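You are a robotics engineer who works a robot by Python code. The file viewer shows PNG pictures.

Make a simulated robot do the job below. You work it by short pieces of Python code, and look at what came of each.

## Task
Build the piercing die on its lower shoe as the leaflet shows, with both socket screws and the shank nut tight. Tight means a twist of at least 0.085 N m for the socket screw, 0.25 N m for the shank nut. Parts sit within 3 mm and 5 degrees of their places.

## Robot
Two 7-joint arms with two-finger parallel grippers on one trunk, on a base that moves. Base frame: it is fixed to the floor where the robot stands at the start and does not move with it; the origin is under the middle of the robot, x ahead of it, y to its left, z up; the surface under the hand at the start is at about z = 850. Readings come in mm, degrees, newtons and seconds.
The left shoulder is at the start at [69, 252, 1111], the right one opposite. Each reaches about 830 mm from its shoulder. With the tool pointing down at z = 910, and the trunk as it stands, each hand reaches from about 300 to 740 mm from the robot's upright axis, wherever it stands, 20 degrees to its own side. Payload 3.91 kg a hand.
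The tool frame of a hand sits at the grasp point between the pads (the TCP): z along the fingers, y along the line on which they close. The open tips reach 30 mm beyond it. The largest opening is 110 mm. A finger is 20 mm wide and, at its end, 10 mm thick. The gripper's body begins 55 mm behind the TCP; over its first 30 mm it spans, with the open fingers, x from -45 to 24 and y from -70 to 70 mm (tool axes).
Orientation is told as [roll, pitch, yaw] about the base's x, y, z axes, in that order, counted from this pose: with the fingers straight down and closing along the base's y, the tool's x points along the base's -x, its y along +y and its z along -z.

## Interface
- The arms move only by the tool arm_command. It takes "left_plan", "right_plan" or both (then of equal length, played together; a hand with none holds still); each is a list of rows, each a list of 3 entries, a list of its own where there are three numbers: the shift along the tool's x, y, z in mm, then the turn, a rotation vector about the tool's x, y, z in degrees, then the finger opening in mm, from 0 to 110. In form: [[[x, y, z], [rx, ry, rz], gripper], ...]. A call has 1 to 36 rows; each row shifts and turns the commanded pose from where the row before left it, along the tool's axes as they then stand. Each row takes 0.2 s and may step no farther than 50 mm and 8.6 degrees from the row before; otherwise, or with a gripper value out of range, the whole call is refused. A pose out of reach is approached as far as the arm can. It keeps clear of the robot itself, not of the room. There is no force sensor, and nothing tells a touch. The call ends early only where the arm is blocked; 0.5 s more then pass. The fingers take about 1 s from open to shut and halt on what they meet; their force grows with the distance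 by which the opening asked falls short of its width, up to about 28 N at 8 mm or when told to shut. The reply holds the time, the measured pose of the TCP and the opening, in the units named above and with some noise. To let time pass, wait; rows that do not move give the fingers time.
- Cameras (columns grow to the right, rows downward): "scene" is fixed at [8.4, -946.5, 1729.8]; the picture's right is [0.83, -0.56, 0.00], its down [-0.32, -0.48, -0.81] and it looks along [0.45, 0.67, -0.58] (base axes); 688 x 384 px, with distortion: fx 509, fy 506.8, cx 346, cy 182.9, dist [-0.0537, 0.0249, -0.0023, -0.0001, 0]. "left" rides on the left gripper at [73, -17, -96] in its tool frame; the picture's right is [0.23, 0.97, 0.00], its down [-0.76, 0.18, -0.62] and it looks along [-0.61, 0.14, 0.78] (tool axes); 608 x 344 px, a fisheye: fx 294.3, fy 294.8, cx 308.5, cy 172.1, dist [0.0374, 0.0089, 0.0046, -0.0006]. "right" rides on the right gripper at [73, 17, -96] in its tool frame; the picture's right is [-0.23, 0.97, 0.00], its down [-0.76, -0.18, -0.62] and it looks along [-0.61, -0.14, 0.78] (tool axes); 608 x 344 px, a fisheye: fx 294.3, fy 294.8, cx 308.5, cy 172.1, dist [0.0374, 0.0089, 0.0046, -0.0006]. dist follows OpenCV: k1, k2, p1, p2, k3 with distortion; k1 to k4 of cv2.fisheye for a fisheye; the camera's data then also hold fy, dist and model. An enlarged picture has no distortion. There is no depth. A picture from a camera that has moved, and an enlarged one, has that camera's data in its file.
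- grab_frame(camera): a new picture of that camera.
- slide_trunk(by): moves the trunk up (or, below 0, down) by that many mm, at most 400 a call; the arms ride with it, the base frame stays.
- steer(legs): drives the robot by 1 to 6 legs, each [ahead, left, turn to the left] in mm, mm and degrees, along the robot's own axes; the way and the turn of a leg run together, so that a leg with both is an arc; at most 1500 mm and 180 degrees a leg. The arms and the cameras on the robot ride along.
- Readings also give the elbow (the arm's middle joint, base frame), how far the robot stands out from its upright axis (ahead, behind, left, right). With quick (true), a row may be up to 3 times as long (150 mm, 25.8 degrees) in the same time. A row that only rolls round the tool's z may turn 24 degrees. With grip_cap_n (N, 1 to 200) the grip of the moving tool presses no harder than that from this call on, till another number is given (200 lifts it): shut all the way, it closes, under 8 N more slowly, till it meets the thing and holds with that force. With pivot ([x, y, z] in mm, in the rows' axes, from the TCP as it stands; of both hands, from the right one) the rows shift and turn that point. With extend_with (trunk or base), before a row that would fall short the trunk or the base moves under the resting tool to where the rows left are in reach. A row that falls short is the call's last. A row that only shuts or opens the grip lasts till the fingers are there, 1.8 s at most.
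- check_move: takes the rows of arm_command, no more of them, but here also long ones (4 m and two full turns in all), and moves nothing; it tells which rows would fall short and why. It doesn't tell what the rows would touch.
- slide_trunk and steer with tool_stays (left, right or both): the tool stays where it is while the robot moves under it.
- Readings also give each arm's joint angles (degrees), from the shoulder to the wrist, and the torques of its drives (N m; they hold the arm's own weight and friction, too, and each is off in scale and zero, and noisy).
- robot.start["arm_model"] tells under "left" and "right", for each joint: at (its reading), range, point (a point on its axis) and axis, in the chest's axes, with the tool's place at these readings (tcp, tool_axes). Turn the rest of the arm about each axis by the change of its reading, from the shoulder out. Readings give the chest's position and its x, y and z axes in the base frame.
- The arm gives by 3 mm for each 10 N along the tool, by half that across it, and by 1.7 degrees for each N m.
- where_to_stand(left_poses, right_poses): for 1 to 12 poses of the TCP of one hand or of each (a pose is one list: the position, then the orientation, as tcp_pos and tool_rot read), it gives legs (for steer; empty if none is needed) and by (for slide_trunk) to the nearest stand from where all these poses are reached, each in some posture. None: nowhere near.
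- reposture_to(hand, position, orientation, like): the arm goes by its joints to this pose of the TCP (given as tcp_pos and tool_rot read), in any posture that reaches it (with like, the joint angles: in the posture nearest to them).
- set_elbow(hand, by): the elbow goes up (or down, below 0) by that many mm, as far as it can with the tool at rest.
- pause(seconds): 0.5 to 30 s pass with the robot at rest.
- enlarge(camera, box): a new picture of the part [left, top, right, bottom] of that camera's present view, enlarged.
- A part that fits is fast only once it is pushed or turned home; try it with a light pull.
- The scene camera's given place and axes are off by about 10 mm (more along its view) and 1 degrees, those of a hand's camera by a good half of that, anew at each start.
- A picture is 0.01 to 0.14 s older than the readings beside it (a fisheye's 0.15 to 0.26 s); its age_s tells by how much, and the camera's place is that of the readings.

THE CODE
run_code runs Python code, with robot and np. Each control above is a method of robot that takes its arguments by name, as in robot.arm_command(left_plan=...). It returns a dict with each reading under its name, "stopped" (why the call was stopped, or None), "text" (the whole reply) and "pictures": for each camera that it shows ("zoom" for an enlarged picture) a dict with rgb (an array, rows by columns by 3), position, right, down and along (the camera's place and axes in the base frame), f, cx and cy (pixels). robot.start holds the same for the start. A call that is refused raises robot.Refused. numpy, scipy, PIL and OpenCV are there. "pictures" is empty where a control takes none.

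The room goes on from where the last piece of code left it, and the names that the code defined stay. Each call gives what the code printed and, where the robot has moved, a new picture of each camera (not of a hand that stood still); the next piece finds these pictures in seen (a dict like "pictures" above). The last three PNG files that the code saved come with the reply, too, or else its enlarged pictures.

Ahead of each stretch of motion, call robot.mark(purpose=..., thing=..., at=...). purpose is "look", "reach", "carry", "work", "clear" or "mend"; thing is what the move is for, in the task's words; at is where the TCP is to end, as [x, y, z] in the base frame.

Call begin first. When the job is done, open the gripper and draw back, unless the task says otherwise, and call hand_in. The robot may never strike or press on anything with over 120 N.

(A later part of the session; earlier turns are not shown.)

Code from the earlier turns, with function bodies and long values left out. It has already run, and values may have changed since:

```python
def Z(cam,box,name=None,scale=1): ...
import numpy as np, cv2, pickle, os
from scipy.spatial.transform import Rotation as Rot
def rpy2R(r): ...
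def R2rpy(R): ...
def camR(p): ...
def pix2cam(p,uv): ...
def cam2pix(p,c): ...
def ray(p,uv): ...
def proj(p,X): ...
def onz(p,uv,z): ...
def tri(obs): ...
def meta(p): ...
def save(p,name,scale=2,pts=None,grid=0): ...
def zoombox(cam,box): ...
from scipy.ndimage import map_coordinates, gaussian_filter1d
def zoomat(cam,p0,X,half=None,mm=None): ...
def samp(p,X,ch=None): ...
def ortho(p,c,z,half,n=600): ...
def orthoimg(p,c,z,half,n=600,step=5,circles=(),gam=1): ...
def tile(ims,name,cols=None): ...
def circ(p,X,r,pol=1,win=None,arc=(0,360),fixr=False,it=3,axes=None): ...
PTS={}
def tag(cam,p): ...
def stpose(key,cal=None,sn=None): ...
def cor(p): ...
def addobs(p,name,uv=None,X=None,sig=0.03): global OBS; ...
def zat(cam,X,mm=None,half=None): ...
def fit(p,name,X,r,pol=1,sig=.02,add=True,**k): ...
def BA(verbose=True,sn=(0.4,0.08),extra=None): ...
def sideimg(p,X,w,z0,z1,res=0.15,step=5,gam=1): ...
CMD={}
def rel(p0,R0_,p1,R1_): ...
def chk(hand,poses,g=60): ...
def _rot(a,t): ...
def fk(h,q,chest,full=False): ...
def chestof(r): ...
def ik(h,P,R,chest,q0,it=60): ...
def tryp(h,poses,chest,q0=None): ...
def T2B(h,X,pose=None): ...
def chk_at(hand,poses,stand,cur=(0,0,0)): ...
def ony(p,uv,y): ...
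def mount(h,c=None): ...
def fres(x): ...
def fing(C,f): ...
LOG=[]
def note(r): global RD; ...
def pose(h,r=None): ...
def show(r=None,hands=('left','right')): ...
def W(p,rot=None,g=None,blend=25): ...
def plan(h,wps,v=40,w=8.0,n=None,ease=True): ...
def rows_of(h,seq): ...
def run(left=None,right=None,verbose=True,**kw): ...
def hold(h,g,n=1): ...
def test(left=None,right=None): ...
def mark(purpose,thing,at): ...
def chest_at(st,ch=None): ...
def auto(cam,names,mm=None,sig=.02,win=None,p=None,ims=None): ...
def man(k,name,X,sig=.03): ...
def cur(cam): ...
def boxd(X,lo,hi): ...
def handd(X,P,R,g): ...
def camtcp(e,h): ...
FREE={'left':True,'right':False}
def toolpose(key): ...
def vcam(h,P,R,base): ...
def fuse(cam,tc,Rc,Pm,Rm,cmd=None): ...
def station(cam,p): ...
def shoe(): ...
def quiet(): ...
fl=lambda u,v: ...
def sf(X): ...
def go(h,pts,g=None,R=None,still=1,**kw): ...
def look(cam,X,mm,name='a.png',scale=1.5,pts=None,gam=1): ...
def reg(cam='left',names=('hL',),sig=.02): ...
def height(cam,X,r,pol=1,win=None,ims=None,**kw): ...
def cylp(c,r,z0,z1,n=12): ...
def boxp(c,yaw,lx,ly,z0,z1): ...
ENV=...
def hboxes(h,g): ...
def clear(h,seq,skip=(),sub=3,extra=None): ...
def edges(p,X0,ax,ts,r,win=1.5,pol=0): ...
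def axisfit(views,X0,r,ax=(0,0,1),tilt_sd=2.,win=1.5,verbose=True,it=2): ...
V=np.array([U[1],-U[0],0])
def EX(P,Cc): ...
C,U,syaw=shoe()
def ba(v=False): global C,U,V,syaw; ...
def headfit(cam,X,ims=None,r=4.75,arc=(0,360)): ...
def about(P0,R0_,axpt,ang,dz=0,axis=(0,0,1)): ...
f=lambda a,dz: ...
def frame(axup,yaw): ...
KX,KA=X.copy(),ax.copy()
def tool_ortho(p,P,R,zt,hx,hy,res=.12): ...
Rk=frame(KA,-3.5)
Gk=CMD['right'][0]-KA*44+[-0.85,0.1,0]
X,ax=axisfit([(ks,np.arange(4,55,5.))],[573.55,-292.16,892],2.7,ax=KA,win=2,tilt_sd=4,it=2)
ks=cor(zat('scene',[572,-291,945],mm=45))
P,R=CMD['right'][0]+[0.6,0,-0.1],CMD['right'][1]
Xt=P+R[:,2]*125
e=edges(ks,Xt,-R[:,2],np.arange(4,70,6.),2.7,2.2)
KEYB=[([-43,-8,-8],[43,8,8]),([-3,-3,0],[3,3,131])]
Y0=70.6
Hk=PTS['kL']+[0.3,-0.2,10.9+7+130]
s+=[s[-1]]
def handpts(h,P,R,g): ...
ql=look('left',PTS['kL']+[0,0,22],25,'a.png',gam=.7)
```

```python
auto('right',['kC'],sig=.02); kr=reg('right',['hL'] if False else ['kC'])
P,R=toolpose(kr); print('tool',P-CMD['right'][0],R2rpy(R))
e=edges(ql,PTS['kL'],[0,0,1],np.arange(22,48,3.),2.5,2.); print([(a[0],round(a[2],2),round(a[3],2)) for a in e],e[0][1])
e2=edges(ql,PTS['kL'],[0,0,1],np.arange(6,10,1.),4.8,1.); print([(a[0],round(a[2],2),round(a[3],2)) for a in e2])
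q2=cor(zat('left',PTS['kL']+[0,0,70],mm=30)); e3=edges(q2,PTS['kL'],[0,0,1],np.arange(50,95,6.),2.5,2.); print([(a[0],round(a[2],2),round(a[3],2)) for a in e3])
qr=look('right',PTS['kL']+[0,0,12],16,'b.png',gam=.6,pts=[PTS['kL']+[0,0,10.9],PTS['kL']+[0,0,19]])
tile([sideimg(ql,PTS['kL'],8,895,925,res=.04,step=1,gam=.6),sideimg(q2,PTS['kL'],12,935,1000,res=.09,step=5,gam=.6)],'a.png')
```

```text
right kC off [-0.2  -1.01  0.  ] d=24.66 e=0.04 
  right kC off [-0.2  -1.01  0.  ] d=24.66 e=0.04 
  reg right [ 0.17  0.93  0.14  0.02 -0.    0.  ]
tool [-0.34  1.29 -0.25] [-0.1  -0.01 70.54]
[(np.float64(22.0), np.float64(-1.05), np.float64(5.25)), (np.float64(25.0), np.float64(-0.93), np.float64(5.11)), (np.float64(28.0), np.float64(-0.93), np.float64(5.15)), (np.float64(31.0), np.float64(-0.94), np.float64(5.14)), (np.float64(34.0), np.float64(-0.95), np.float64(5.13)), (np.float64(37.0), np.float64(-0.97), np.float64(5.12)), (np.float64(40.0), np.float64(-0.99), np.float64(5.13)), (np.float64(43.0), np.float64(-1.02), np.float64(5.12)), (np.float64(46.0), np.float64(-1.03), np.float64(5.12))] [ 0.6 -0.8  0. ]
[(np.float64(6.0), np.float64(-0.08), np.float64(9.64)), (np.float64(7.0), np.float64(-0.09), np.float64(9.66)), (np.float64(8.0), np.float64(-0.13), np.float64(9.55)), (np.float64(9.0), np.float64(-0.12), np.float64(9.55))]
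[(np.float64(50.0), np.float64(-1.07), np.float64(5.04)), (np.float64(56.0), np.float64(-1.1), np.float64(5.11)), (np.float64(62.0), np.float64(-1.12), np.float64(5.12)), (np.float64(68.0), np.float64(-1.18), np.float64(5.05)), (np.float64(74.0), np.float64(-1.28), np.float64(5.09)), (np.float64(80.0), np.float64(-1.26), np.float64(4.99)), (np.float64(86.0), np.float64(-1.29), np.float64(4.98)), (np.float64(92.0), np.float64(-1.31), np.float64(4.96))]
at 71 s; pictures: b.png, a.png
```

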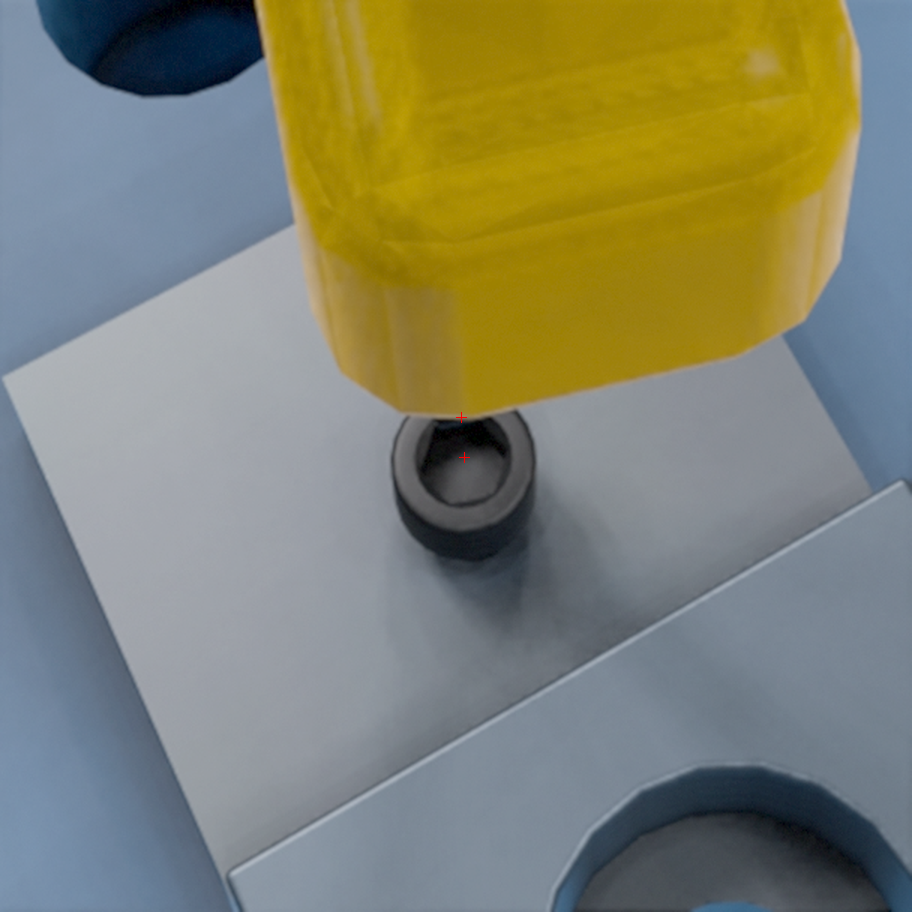

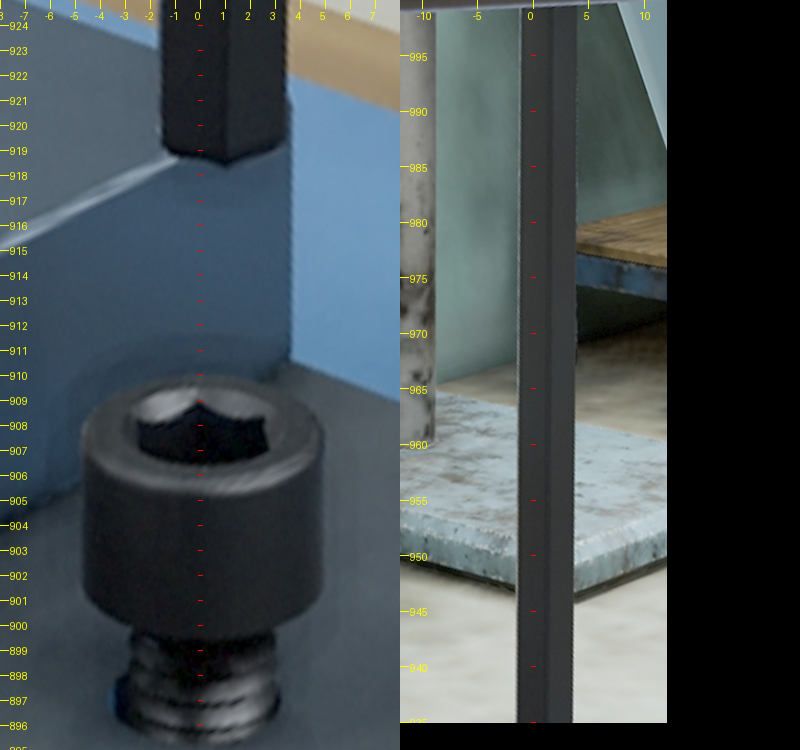

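```python
ims=[]; qs_=[]
cn={'cFL':PTS['cFL'],'cNL':PTS['cFL']+PTS['cNR']-PTS['cFR']}
for n,X in cn.items():
    q=cor(zat('right',X,mm=15)); qs_.append(q); ims.append(orthoimg(q,X,X[2],6,n=300,step=2,circles=[(*X[:2],.3)]))
for a,b,z in [(25,60,12),(-25,60,12),(25,21,24),(-25,21,24),(25,-21,24),(-25,-21,24)]:
    X=C+a*V+b*U+[0,0,z]; q=cor(zat('right',X,mm=15)); ims.append(orthoimg(q,X,X[2],6,n=300,step=2,circles=[(*X[:2],.3)],gam=.7))
tile(ims,'a.png',4)
q=look('right',CMD['right'][0]+[0,0,-10],60,'b.png',pts=[CMD['right'][0]+CMD['right'][1]@[x,y,z] for x in(-43,43) for y in(-8,8) for z in(-8,8)])
```

```text
at 71 s; pictures: a.png, b.png
```

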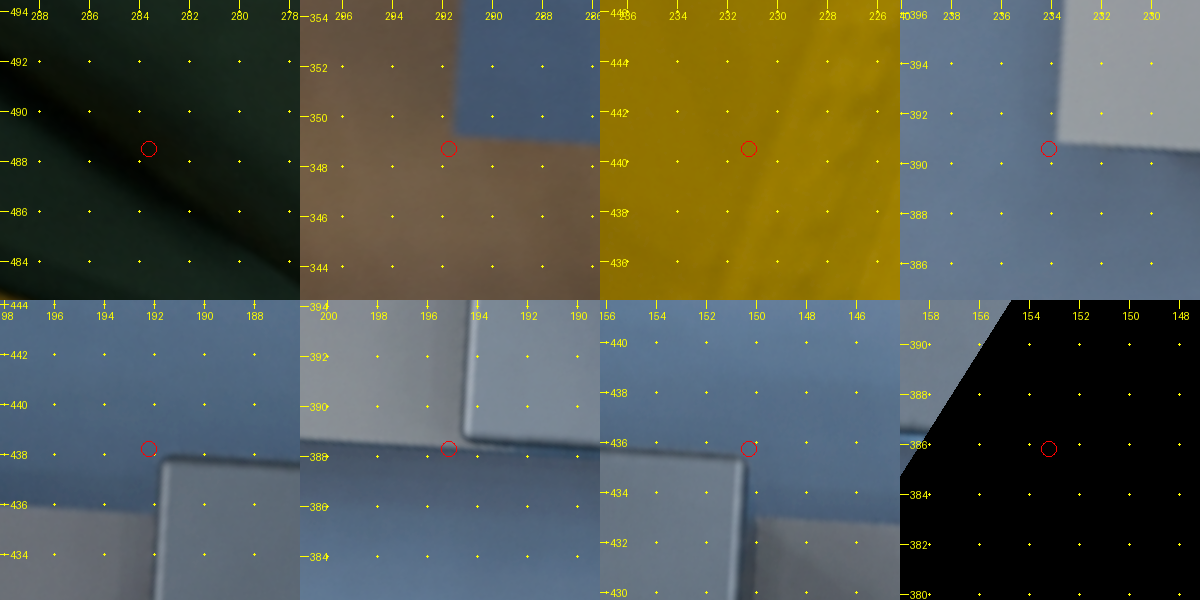

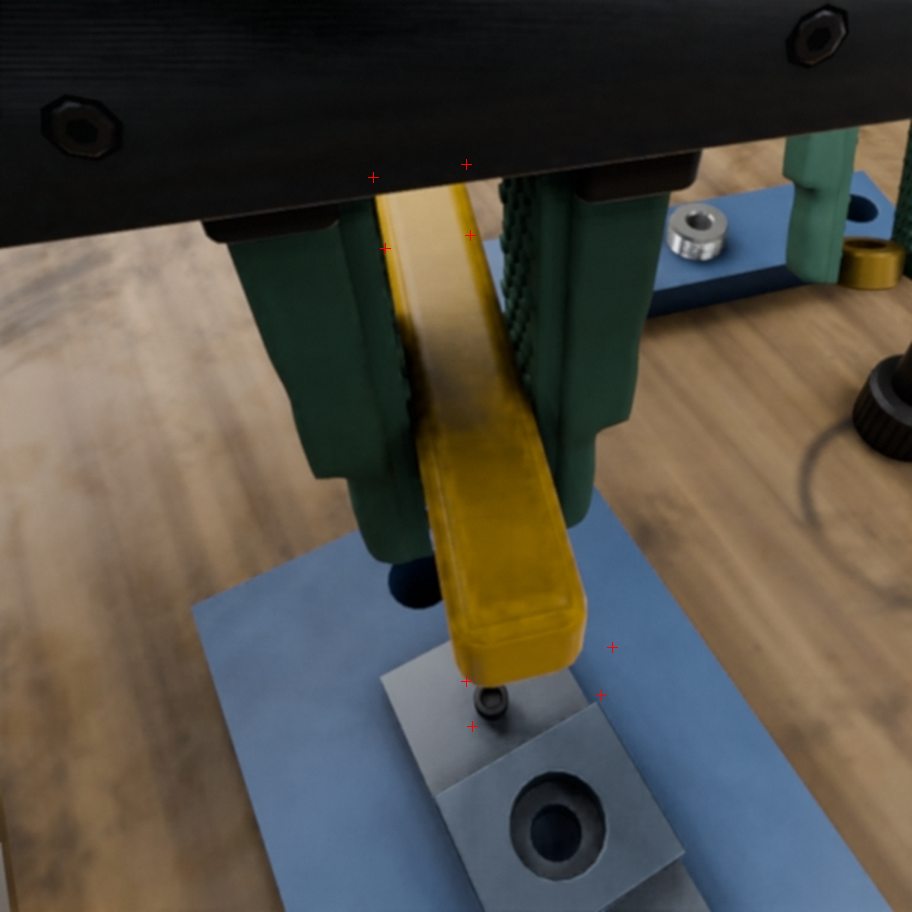

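```python
K0=CMD['right'][0]+[0.33,-0.88,0]
go('right',[K0+[0,0,-6],K0+[0,0,-9.7]])
def keyoff(n='kL',ts=np.arange(15,40,3.)):
    q=cor(zat('left',PTS[n]+[0,0,20],mm=25)); e=edges(q,PTS[n],[0,0,1],ts,2.6,2.); return q,np.median([a[2] for a in e]),np.median([a[3] for a in e])
reg('left'); ql,o,w=keyoff(); print(o,w)
k=reg('right',['kC']); print('tool',toolpose(k)[0]-CMD['right'][0])
sideimg(ql,PTS['kL'],8,895,920,res=.04,step=1,gam=.6).save('a.png')
qr=look('right',PTS['kL']+[0,0,12],16,'b.png',gam=.6,pts=[PTS['kL']+[0,0,10.9]])
```

```text
t 71.2 stopped None base [1.2, 141.2, -0.6] chest [53.9, 141.3, 1119.5]
  right [ 413.5  208.8 1037.4] [-0.3, -0.2, 70.4] w 15.3 | meas-cmd [-1.32  1.24  2.15] [ 0.09 -0.35 -0.2 ] 
     q [131.0, 2.6, -82.8, 93.4, -77.8, 96.9, -158.4] tau [14.41, -1.69, 6.63, -1.62, 0.21, -0.15, 0.12]
  left hL off [-0.29  0.09  0.  ] d=22.10 e=0.04 
  reg left [ 0.13 -0.14 -0.09 -0.   -0.    0.  ]
0.11702874561266374 5.116421689497956
  right kC off [ 0.13 -0.27  0.  ] d=24.78 e=0.05 
  reg right [-0.12  0.25  0.02  0.01  0.   -0.  ]
tool [-0.32  0.84  0.65]
at 71 s; pictures: scene, right, a.png, b.png
```

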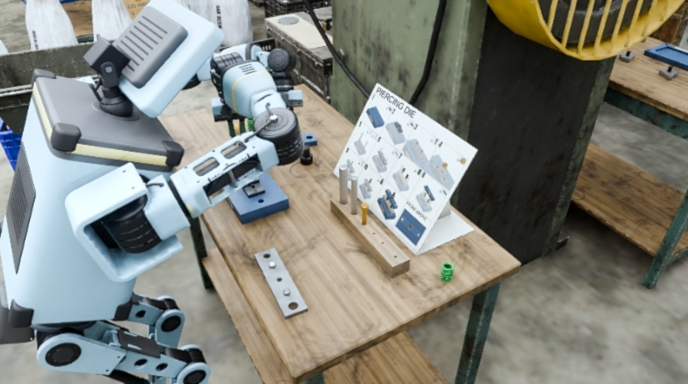

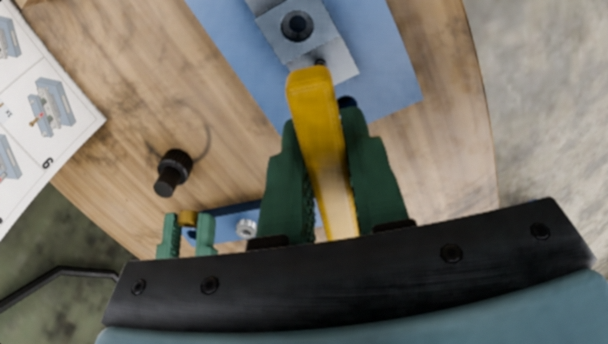

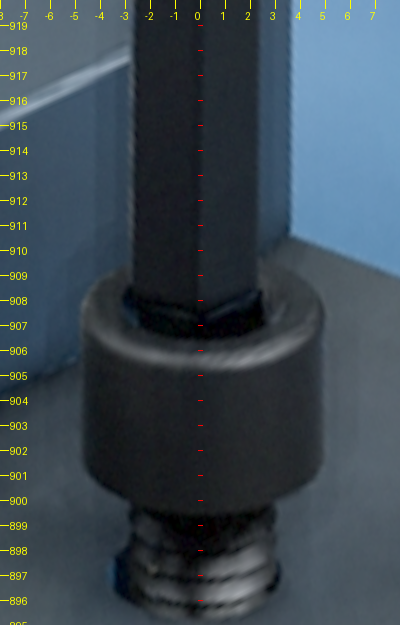

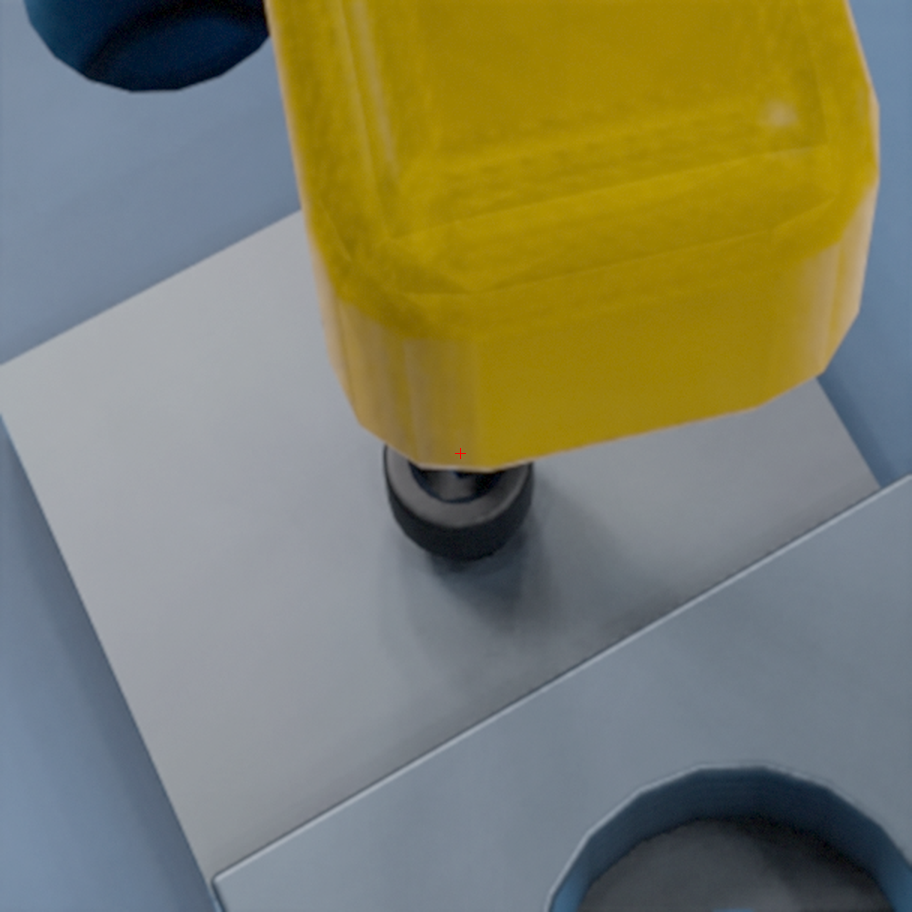

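```python
FREE['right']=False
r=note(robot.pause(seconds=0.5)); show(r,['right'])
reg('left'); ql,o,w=keyoff(); print(o,w)
k=reg('right',['kC']); print('tool',toolpose(k)[0]-CMD['right'][0])
sideimg(ql,PTS['kL'],8,895,920,res=.04,step=1,gam=.6).save('a.png')
qr=look('right',PTS['kL']+[0,0,12],16,'b.png',gam=.6,pts=[PTS['kL']+[0,0,10.9]])
```

```text
t 71.7 stopped None base [1.2, 141.2, -0.6] chest [54.0, 141.4, 1119.4]
  right [ 413.5  208.8 1037.3] [-0.3, -0.1, 70.4] w 15.3 | meas-cmd [-1.32  1.24  2.05] [-0.01 -0.32 -0.2 ] 
     q [131.0, 2.6, -82.8, 93.4, -77.7, 96.9, -158.3] tau [14.13, -1.73, 7.1, -1.61, 0.19, -0.1, -0.01]
  left hL off [-0.02  0.09  0.  ] d=22.10 e=0.04 
  reg left [ 0.03 -0.07  0.01 -0.   -0.    0.  ]
0.29472041382162173 5.115337814872768
  right kC off [0.18 0.61 0.  ] d=24.88 e=0.04 
  reg right [-0.16 -0.56 -0.1  -0.01  0.   -0.  ]
tool [-0.62  0.94  1.41]
at 72 s; pictures: scene, a.png, b.png
```

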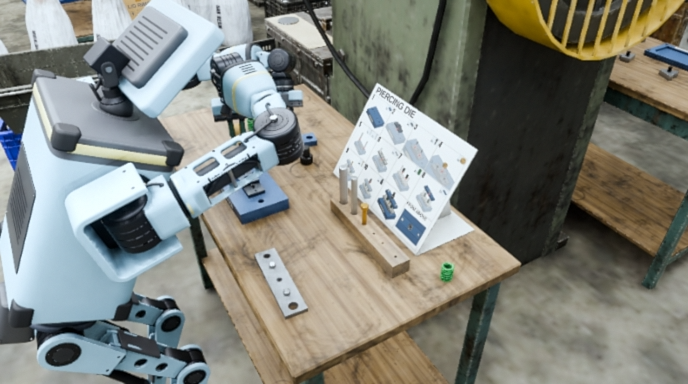

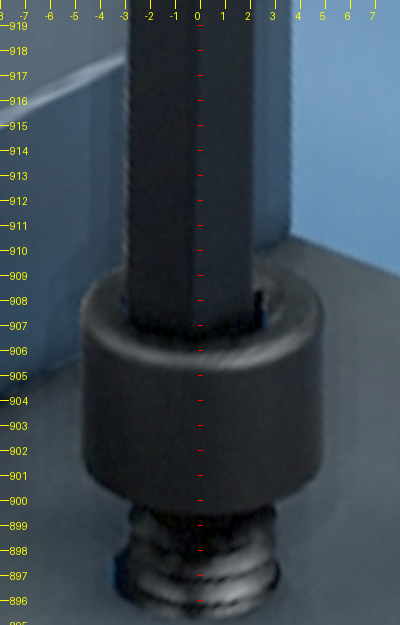

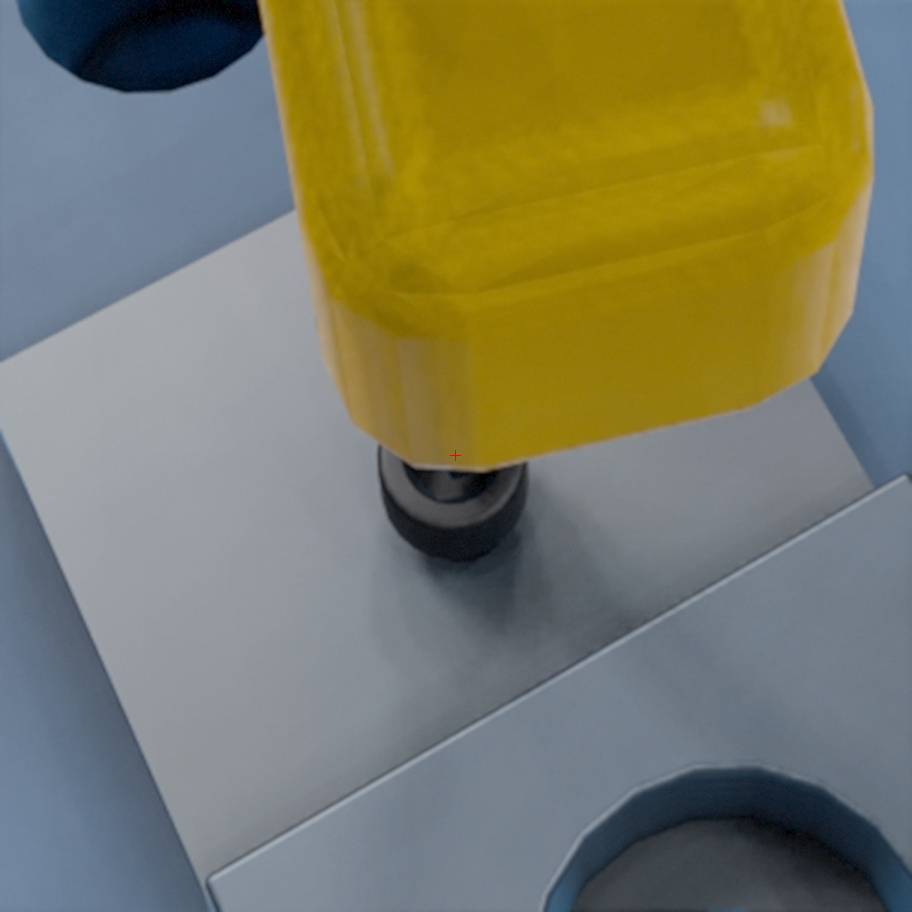

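```python
mark('work','socket screw',K0+[0,0,-12])
K0=K0+[-0.22,0.3,0]; yaw=lambda:R2rpy(CMD['right'][1])[2]
s=[(K0+[0,0,dz],rpy2R([0,0,Y0-a]),0) for a,dz in[(3,-10),(8,-10.6),(14,-11.3),(20,-12),(26,-12.3)]]
r=run(right=s+[s[-1]]*3)
def state(n='kL',name='a.png'):
    reg('left'); q,o,w=keyoff(n); print('key off %.2f w %.2f'%(o,w)); im=sideimg(q,PTS[n],8,894,916,res=.04,step=1,gam=.6)
    if name: im.save(name)
    return im
state();
```

```text
t 73.4 stopped None base [1.2, 141.3, -0.6] chest [53.1, 142.0, 1121.9]
  right [ 413.4  207.2 1032.9] [0.1, 0.1, 44.6] w 15.3 | meas-cmd [-1.2  -0.66  0.25] [ 0.    0.14 -0.  ] 
     q [131.8, 2.8, -84.7, 93.5, -76.4, 94.9, -133.1] tau [15.0, -0.93, 7.11, -2.05, 0.05, -0.02, 0.03]
  left hL off [-0.59 -0.35  0.  ] d=22.15 e=0.04 
  reg left [ 0.14  0.12 -0.27  0.   -0.01 -0.  ]
key off -0.14 w 5.65
at 73 s; pictures: scene, right, a.png
```

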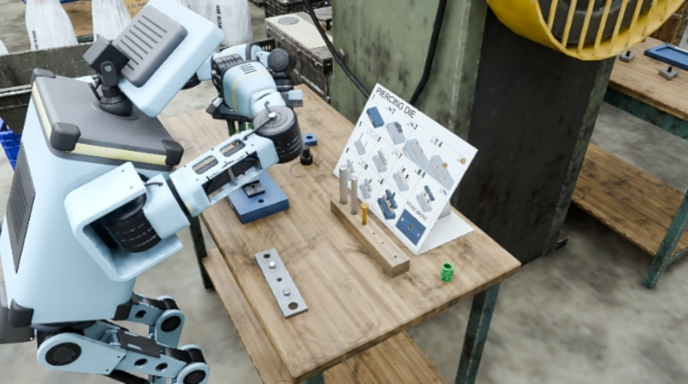

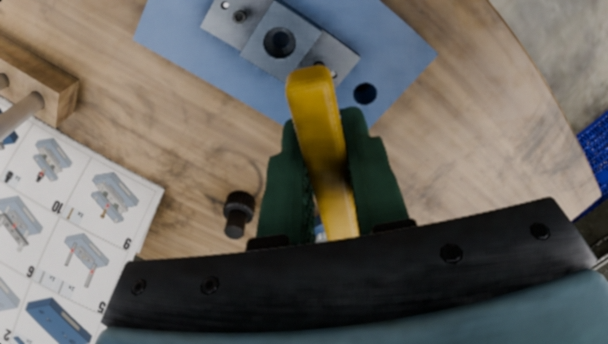

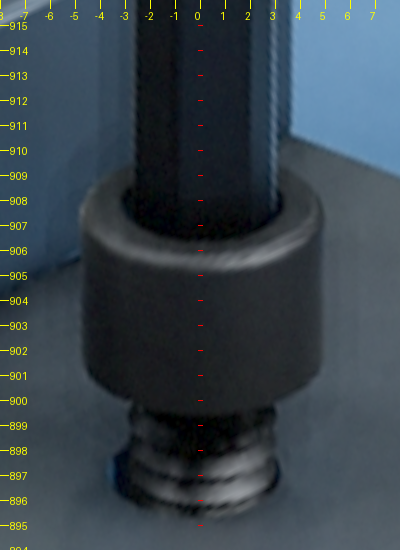

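```python
YAW={'right':Y0-26}
def rolls(h,total,step=23.5,soft=True):
    """pure rolls; total>0 is clockwise from above"""
    n=int(np.ceil(abs(total)/step+(0.9 if soft else 0))); w=np.ones(n)
    if soft and n>=3: w[0]=.6; w[-1]=.5
    a=np.cumsum(w)/w.sum()*total; P,R,g=CMD[h]
    return [(P.copy(),R@Rot.from_euler('z',x,degrees=True).as_matrix(),g) for x in a]
def headz(n):
    """height of the head's top, by its silhouette in the left camera"""
    q=cor(zat('left',PTS[n]+[0,0,6],mm=10)); return q
REF={}
def sidearr(q,n):
    X=PTS[n]; v=X[:2]-q['position'][:2]; v/=np.linalg.norm(v); s=np.array([v[1],-v[0],0]); ss=np.arange(-6,6,.05); zs=np.arange(916,893,-.05)
    return samp(q,np.array([X[0],X[1],0])+ss[None,:,None]*s+zs[:,None,None]*np.array([0,0,1.])).mean(2),ss,zs
def rim(n):
    q=headz(n); A,ss,zs=sidearr(q,n); pr=gaussian_filter1d(A[:,(ss>-.5)&(ss<2)].mean(1),2); m=(zs<907.2)&(zs>899.8); return zs[m][pr[m].argmax()]
print('rim',rim('kL'))
r=run(right=rolls('right',140)); r=run(right=hold('right',0,2),verbose=False); YAW['right']-=140
state(); print('rim',rim('kL'))
```

```text
rim 905.5500000000095
t 75.3 stopped None base [1.2, 141.3, -0.6] chest [53.5, 142.4, 1118.9]
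  right [ 413.3  206.9 1032.5] [0.1, 0.5, -95.7] w 15.3 | meas-cmd [-1.3  -0.96 -0.15] [ 0.49 -0.15 -0.3 ] 
     q [143.6, 3.1, -96.8, 94.1, -65.9, 82.9, 3.5] tau [14.6, -0.65, 6.33, -3.67, 0.12, 0.45, -0.03]
  left hL off [0.11 0.09 0.  ] d=22.09 e=0.04 
  reg left [-0.02 -0.04  0.05 -0.    0.    0.  ]
key off 0.01 w 5.56
rim 905.1000000000099
at 76 s; pictures: scene, right, a.png
```

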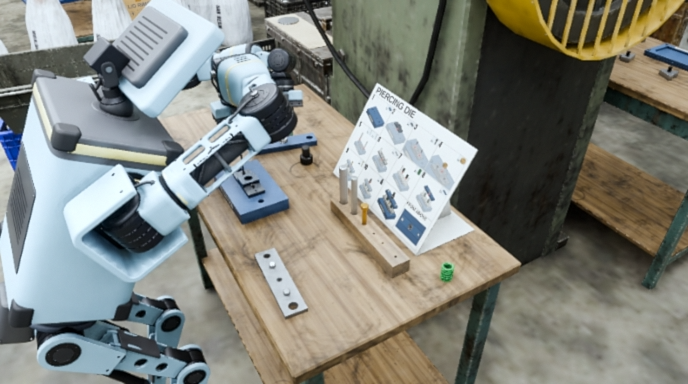

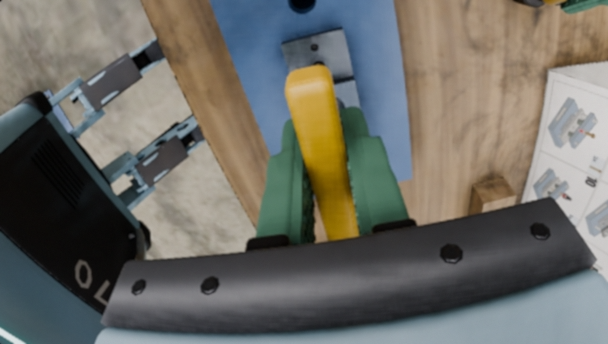

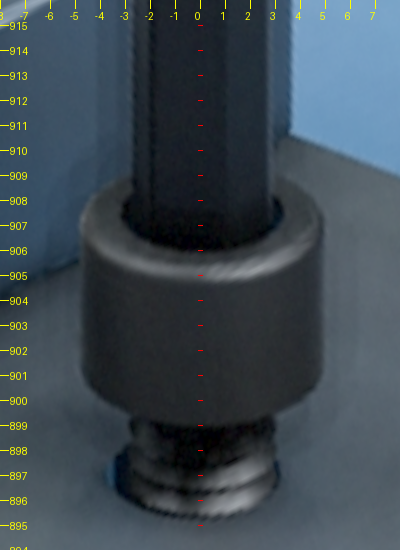

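```python
def updown(h,dzs,xy=None):
    P,R,g=CMD[h]; P=P.copy()
    if xy is not None: P[:2]=xy
    return [(P+[0,0,d],R.copy(),g) for d in dzs]
def chain(h,*fs):
    keep=list(CMD[h]); s=[]
    for f in fs:
        t=f(); s+=t; CMD[h]=list(t[-1])
    CMD[h]=keep; return s
s=chain('right',lambda:rolls('right',134),lambda:updown('right',[4,8]),lambda:rolls('right',-303),lambda:updown('right',[-3.5,-7,-9.2,-9.2,-9.2,-9.2]))
print(len(s)); r=run(right=s); YAW['right']=Y0+3
state(); print('rim',rim('kL'))
```

```text
29
t 81.7 stopped None base [1.2, 141.2, -0.6] chest [52.6, 142.3, 1121.3]
  right [ 414.1  207.7 1032.8] [0.0, 0.0, 73.5] w 15.3 | meas-cmd [-0.5  -0.16  1.35] [ 0.   0.  -0.1] 
     q [128.0, 2.3, -80.5, 93.6, -80.2, 99.2, -160.8] tau [14.96, -1.56, 7.09, -2.19, 0.03, -0.03, -0.01]
  left hL off [0.14 0.14 0.  ] d=22.11 e=0.03 
  reg left [-0.02 -0.07  0.08 -0.    0.    0.  ]
key off -0.17 w 5.28
rim 904.7500000000102
at 82 s; pictures: scene, right, a.png
```

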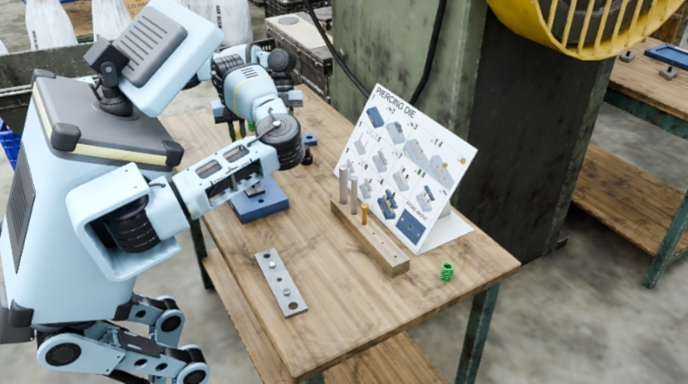

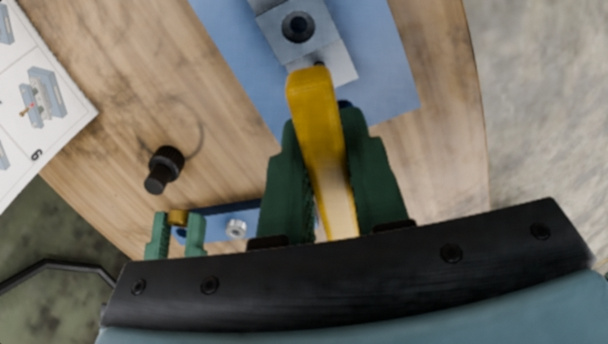

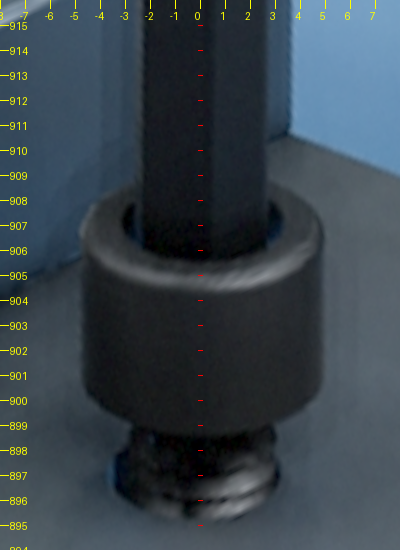

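```python
def stroke(n='kL',total=303,back=303,sink=0.83):
    s=chain('right',lambda:rolls('right',total),lambda:updown('right',[4,8]),lambda:rolls('right',-back),lambda:updown('right',[-3.5,-7,-8-sink,-8-sink]))
    r=run(right=s,verbose=False); dz=r['right_tcp_pos'][2]-CMD['right'][0][2]
    reg('left'); z=rim(n); print('t',r['time'],'dz %.1f'%dz,'rim %.2f'%z,'tau',r['right_joint torques'],'q7',r['right_joint angles'][6],'w',r['right_grip_width'],r['stopped'])
    return dz,z,r
for i in range(3):
    dz,z,r=stroke()
    if dz>3.3 or r['stopped']: break
state();
```

```text
left hL off [-0.07  0.07  0.  ] d=22.10 e=0.04 
  reg left [ 0.04 -0.07 -0.01 -0.   -0.    0.  ]
t 88.6 dz 1.0 rim 903.90 tau [15.25, -1.44, 7.34, -1.4, 0.05, -0.06, 0.1] q7 -160.5 w 15.3 None
  left hL off [-0.12  0.13  0.  ] d=22.09 e=0.03 
  reg left [ 0.08 -0.13 -0.02 -0.   -0.    0.  ]
t 95.5 dz 0.2 rim 903.00 tau [15.24, -2.05, 7.21, -1.39, 0.08, 0.05, 0.02] q7 -160.6 w 15.3 None
  left hL off [0.02 0.14 0.  ] d=22.09 e=0.03 
  reg left [ 0.03 -0.11  0.03 -0.    0.    0.  ]
t 102.4 dz -0.4 rim 902.15 tau [14.29, -1.96, 6.82, -1.36, 0.09, 0.03, 0.08] q7 -160.2 w 15.3 None
  left hL off [0. 0. 0.] d=22.09 e=0.04 
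  reg left [ 0.03 -0.11  0.03 -0.    0.    0.  ]
key off -0.08 w 5.27
at 102 s; pictures: scene, a.png
```

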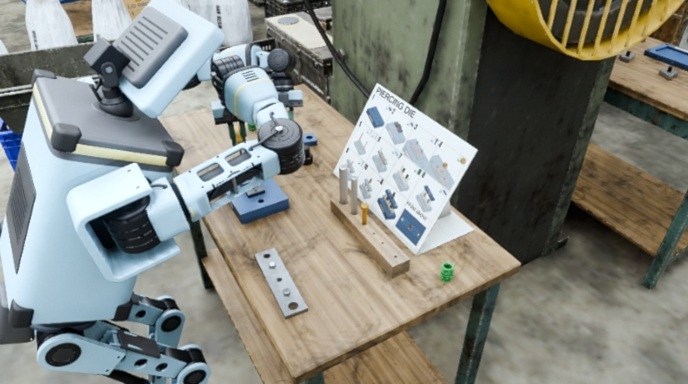

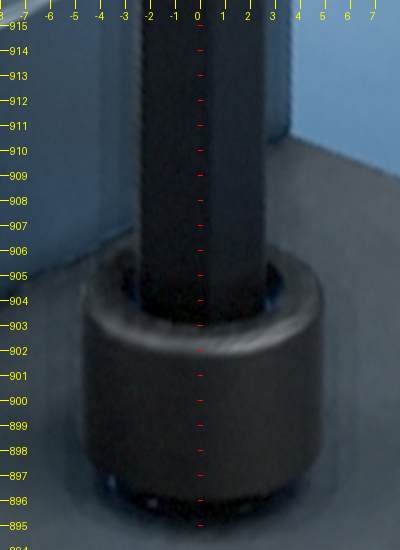

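```python
dz,z,r=stroke()
def tq(r,h='right'):
    P,R=pose(h,r); e=np.degrees(Rot.from_matrix(R@CMD[h][1].T).as_rotvec())[2]
    print('t',r['time'],'tau7',r[h+'_joint torques'][6],'lag %.2f'%e,'w',r[h+'_grip_width'],'q7',r[h+'_joint angles'][6],'dz %.1f'%(P[2]-CMD[h][0][2])); return r[h+'_joint torques'][6]
done=0
if dz<3.3:
    for a in(120,45,30):
        r=run(right=rolls('right',a,soft=a>60),verbose=False); done+=a; print(done,end=' '); t=tq(r)
        if abs(t)>0.13: break
state(); print(rim('kL'))
```

```text
left hL off [-1.15 -0.05  0.  ] d=22.17 e=0.04 
  reg left [ 0.43 -0.26 -0.42 -0.   -0.02  0.01]
t 109.4 dz -0.0 rim 901.40 tau [14.47, -0.73, 6.45, -2.05, 0.0, 0.05, -0.03] q7 -160.4 w 15.3 None
120 t 111.1 tau7 0.06 lag -0.30 w 15.3 q7 -41.8 dz -0.3
165 t 111.9 tau7 0.08 lag -0.20 w 15.3 q7 2.3 dz -0.4
195 t 112.8 tau7 0.07 lag -0.20 w 15.3 q7 30.9 dz 1.0
  left hL off [-1.58 -0.46  0.  ] d=22.27 e=0.04 
  reg left [ 0.48 -0.05 -0.64 -0.   -0.03  0.  ]
key off 0.08 w 5.28
901.0000000000136
at 113 s; pictures: scene, right, a.png
```

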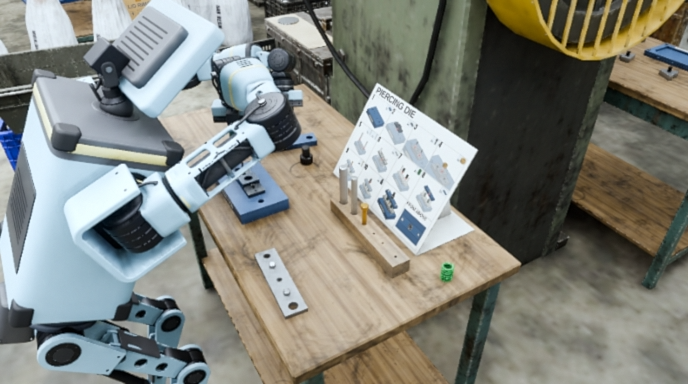

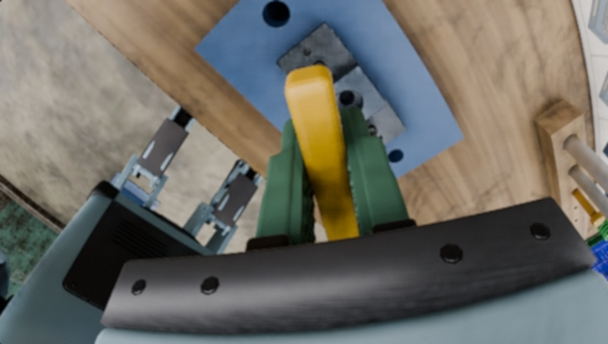

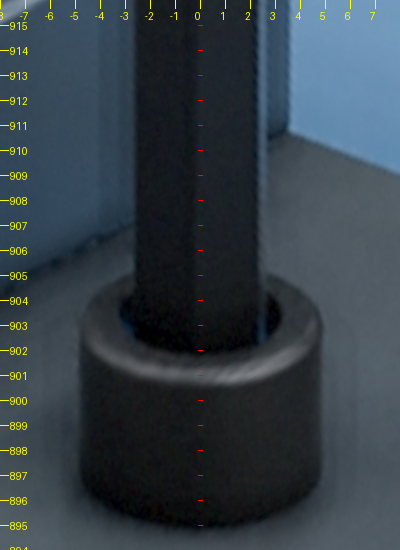

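```python
for i in range(8):
    r=run(right=rolls('right',15,soft=False),verbose=False); done+=15; print(done,end=' '); t=tq(r)
    if abs(t)>0.17 or r['right_joint angles'][6]>152 or r['right_grip_width']>16: break
state(); print(rim('kL'))
```

```text
210 t 113.4 tau7 0.05 lag -0.20 w 15.3 q7 45.6 dz 1.0
225 t 114.2 tau7 0.05 lag -0.30 w 15.3 q7 60.3 dz 0.9
240 t 114.7 tau7 0.1 lag -0.30 w 15.3 q7 74.7 dz 0.9
255 t 115.3 tau7 0.02 lag -0.30 w 15.3 q7 88.7 dz -0.1
270 t 115.9 tau7 0.05 lag -0.20 w 15.3 q7 102.8 dz -0.2
285 t 116.5 tau7 0.23 lag -0.00 w 15.3 q7 116.6 dz -0.2
  left hL off [-0.86  0.24  0.  ] d=22.15 e=0.03 
  reg left [ 0.39 -0.4  -0.26 -0.01 -0.01  0.01]
key off -0.16 w 5.66
900.650000000014
at 117 s; pictures: scene, right, a.png
```

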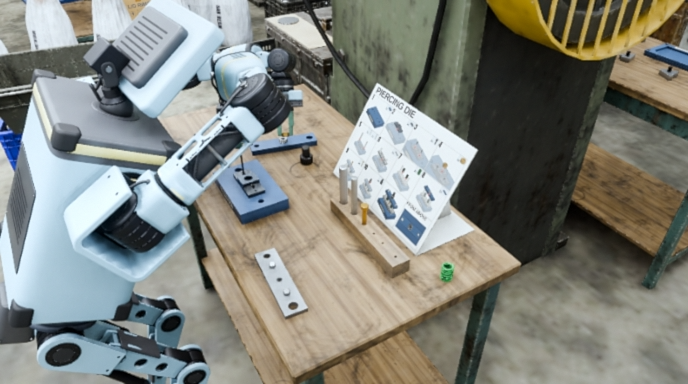

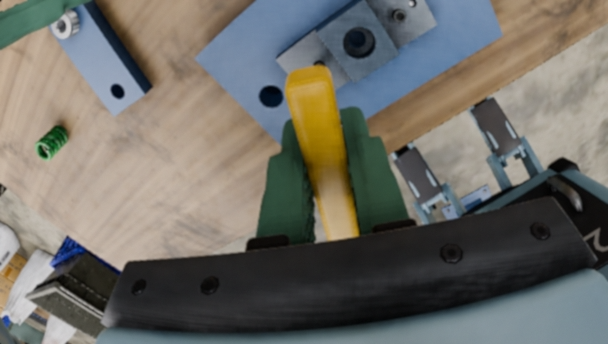

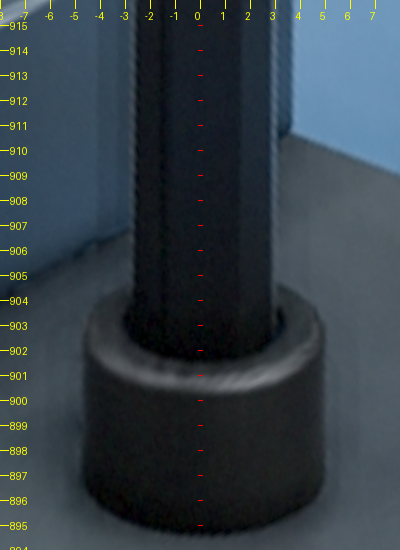

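```python
for i in range(2):
    r=note(robot.pause(seconds=0.5)); tq(r)
print('free tau7',np.mean([e['right_joint torques'][6] for e in LOG[:40]]),np.std([e['right_joint torques'][6] for e in LOG[:40]]))
```

```text
t 117.0 tau7 0.28 lag -0.10 w 15.3 q7 116.7 dz -0.2
t 117.5 tau7 0.19 lag -0.10 w 15.3 q7 116.7 dz -0.2
free tau7 0.01825 0.03820258499107096
at 118 s; pictures: scene
```

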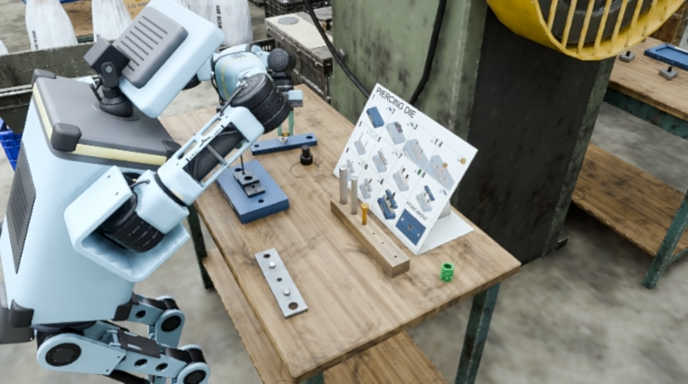

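```python
KR=PTS['kR']+(K0-PTS['kL']); KR[2]=1040.0
mark('carry','hex key',KR+[0,0,-7])
P_=CMD['right'][0].copy()
s=chain('right',lambda:rolls('right',-3,soft=False),lambda:updown('right',[5,12,18]))
keep=list(CMD['right']); CMD['right']=list(s[-1]); P1,R1,_=s[-1]
n=13; w=np.ones(n); w[0]=.6; w[-1]=.5; u=np.cumsum(w)/w.sum(); e_=(1-np.cos(np.pi*u))/2
s2=[(P1+(KR+[0,0,4]-P1)*e_[i],R1@Rot.from_euler('z',-282*u[i],degrees=True).as_matrix(),0) for i in range(n)]
CMD['right']=keep
print(R2rpy(s2[-1][1]),P1,clear('right',[(a,b,15) for a,b,c in s2],extra=KEYB))
r=run(right=s,verbose=False)
s2+=[(KR,s2[-1][1],0)]*4
r=run(right=s2,quick=True)
FREE['right']=True
state('kR'); k=reg('right',['kC'] if False else ['k4']); print('tool',toolpose(k)[0]-CMD['right'][0]); print(rim('kR'))
qr=look('right',PTS['kR']+[0,0,12],16,'b.png',gam=.6,pts=[PTS['kR']+[0,0,10.9]])
```

```text
[ 0.   0.  73.6] [ 414.6   207.86 1046.13] {'scrL': 0.0, 'block': 4.4, 'scrR': 5.0}
t 122.2 stopped None base [1.2, 141.2, -0.6] chest [53.1, 141.7, 1121.9]
  right [ 409.6  136.2 1039.5] [0.0, 0.0, 73.7] w 15.3 | meas-cmd [-0.71  0.13 -0.5 ] [0.  0.  0.1] 
     q [127.6, 14.4, -79.0, 105.5, -78.2, 100.3, -161.0] tau [16.6, -1.97, 8.78, -2.29, 0.1, 0.07, 0.01]
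  left hL off [-1.02  0.22  0.  ] d=22.17 e=0.04 
  reg left [ 0.44 -0.43 -0.32 -0.01 -0.02  0.01]
key off -0.22 w 5.07
  right k4 off [1.02 0.16 0.  ] d=6.40 e=0.02 
  reg right [-0.93 -0.12 -0.14 -0.    0.02 -0.  ]
tool [-0.94  0.38 -0.43]
906.100000000009
at 122 s; pictures: scene, right, a.png, b.png
```

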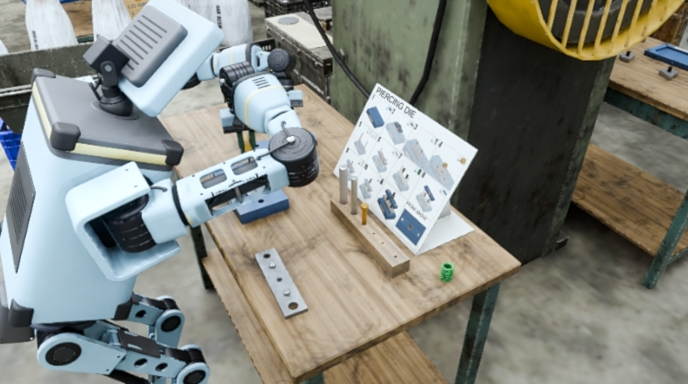

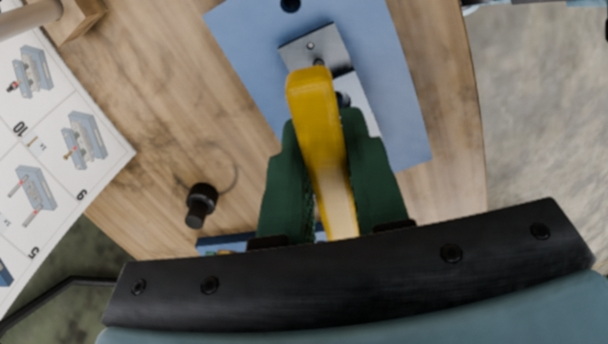

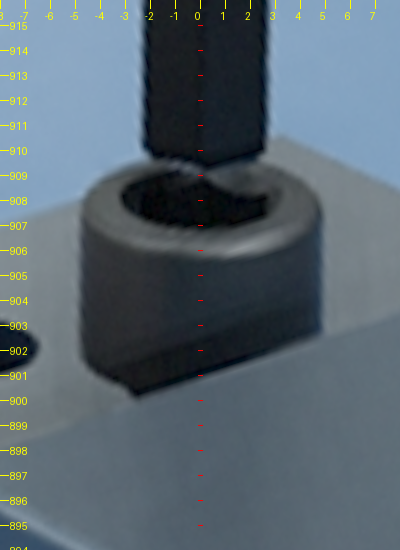

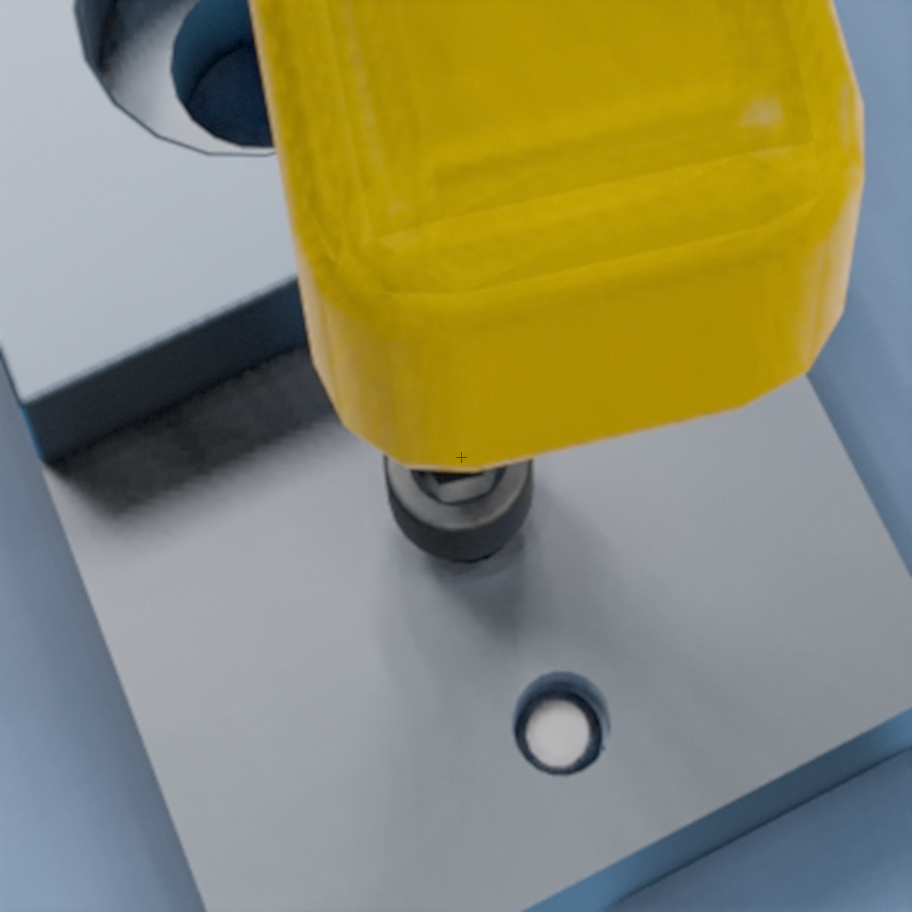

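```python
ENV['scrL']=cylp(PTS['kL'],4.8,897,903)
mark('work','socket screw',KR+[0,0,-12]); FREE['right']=False
r=run(right=updown('right',[-3,-5.5,-7.3,-7.3],xy=KR[:2]+[0.1,-0.05]),verbose=False); dz=r['right_tcp_pos'][2]-CMD['right'][0][2]; print('dz',dz,r['right_joint torques'])
z0=906.1
if dz<3:
    for i in range(5):
        dz,z,r=stroke('kR')
        if dz>3.3 or r['stopped'] or abs((z0-z)-0.835*(i+1))>0.4: break
state('kR');
```

```text
dz 0.599999999999909 [15.44, -1.82, 7.84, -1.98, 0.14, 0.01, 0.01]
  left hL off [-1.1   0.14  0.  ] d=22.17 e=0.03 
  reg left [ 0.46 -0.39 -0.37 -0.01 -0.02  0.01]
t 130.0 dz 1.2 rim 905.25 tau [15.33, -1.75, 7.29, -1.76, 0.02, -0.03, 0.09] q7 -160.6 w 15.3 None
  left hL off [-1.04  0.18  0.  ] d=22.17 e=0.04 
  reg left [ 0.44 -0.4  -0.34 -0.01 -0.02  0.01]
t 136.9 dz -0.2 rim 904.40 tau [15.59, -2.98, 7.76, -1.91, 0.18, 0.09, -0.04] q7 -160.9 w 15.3 None
  left hL off [-0.74  0.2   0.  ] d=22.16 e=0.04 
  reg left [ 0.34 -0.34 -0.23 -0.01 -0.01  0.01]
t 143.8 dz 0.8 rim 903.55 tau [16.29, -2.38, 7.19, -1.7, -0.11, 0.12, 0.09] q7 -160.6 w 15.3 None
  left hL off [-1.06  0.16  0.  ] d=22.16 e=0.04 
  reg left [ 0.44 -0.39 -0.35 -0.01 -0.02  0.01]
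t 150.7 dz 0.7 rim 902.70 tau [15.87, -2.55, 7.33, -1.94, 0.27, 0.15, 0.02] q7 -160.5 w 15.3 None
  left hL off [-0.99  0.23  0.  ] d=22.16 e=0.03 
  reg left [ 0.44 -0.43 -0.31 -0.01 -0.02  0.01]
t 157.6 dz 0.9 rim 901.90 tau [15.04, -1.96, 7.71, -1.81, 0.01, -0.01, 0.0] q7 -160.7 w 15.3 None
  left hL off [-0.01  0.01  0.  ] d=22.10 e=0.04 
  reg left [ 0.43 -0.43 -0.31 -0.01 -0.02  0.01]
key off 0.08 w 5.08
at 158 s; pictures: scene, right, a.png
```

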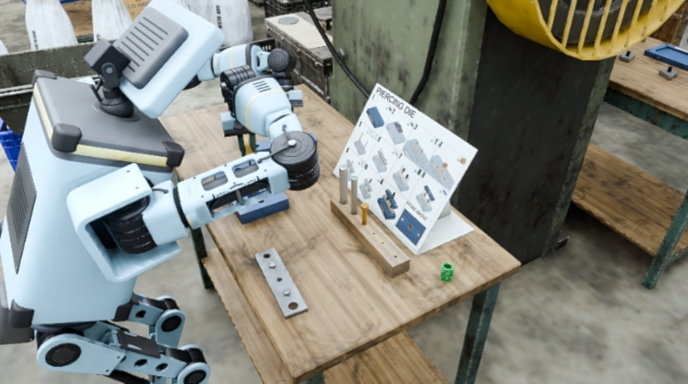

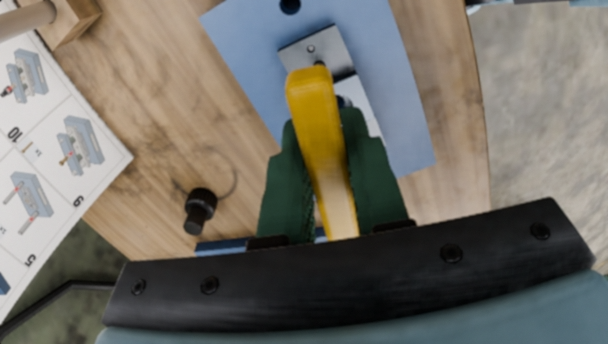

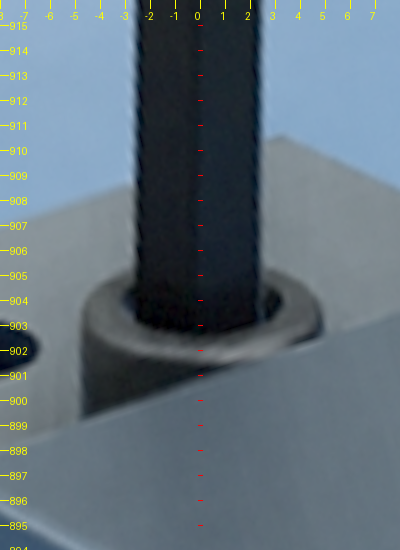

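```python
r=run(right=rolls('right',235),verbose=False); done=235; print(done,end=' '); t=tq(r)
for a in(15,15,12,10,8,8,8,8,8):
    if t>0.17 or r['right_joint angles'][6]>158 or r['right_grip_width']>16: break
    r=run(right=rolls('right',a,soft=False),verbose=False); done+=a; print(done,end=' '); t=tq(r)
r=note(robot.pause(seconds=0.5)); tq(r)
state('kR');
```

```text
235 t 160.2 tau7 -0.04 lag 0.10 w 15.3 q7 68.4 dz -0.2
250 t 160.8 tau7 0.08 lag 0.20 w 15.3 q7 82.4 dz -0.2
265 t 161.4 tau7 -0.06 lag 0.20 w 15.3 q7 96.6 dz -0.3
277 t 162.0 tau7 0.08 lag 0.10 w 15.3 q7 108.0 dz -0.3
287 t 162.6 tau7 0.17 lag 0.30 w 15.3 q7 116.9 dz -0.3
295 t 163.3 tau7 0.29 lag -0.00 w 15.3 q7 124.6 dz -0.3
t 163.8 tau7 0.19 lag 0.00 w 15.3 q7 124.7 dz -0.3
  left hL off [-0.82  0.24  0.  ] d=22.17 e=0.04 
  reg left [ 0.37 -0.39 -0.25 -0.01 -0.01  0.01]
key off -0.23 w 5.02
at 164 s; pictures: scene, right, a.png
```

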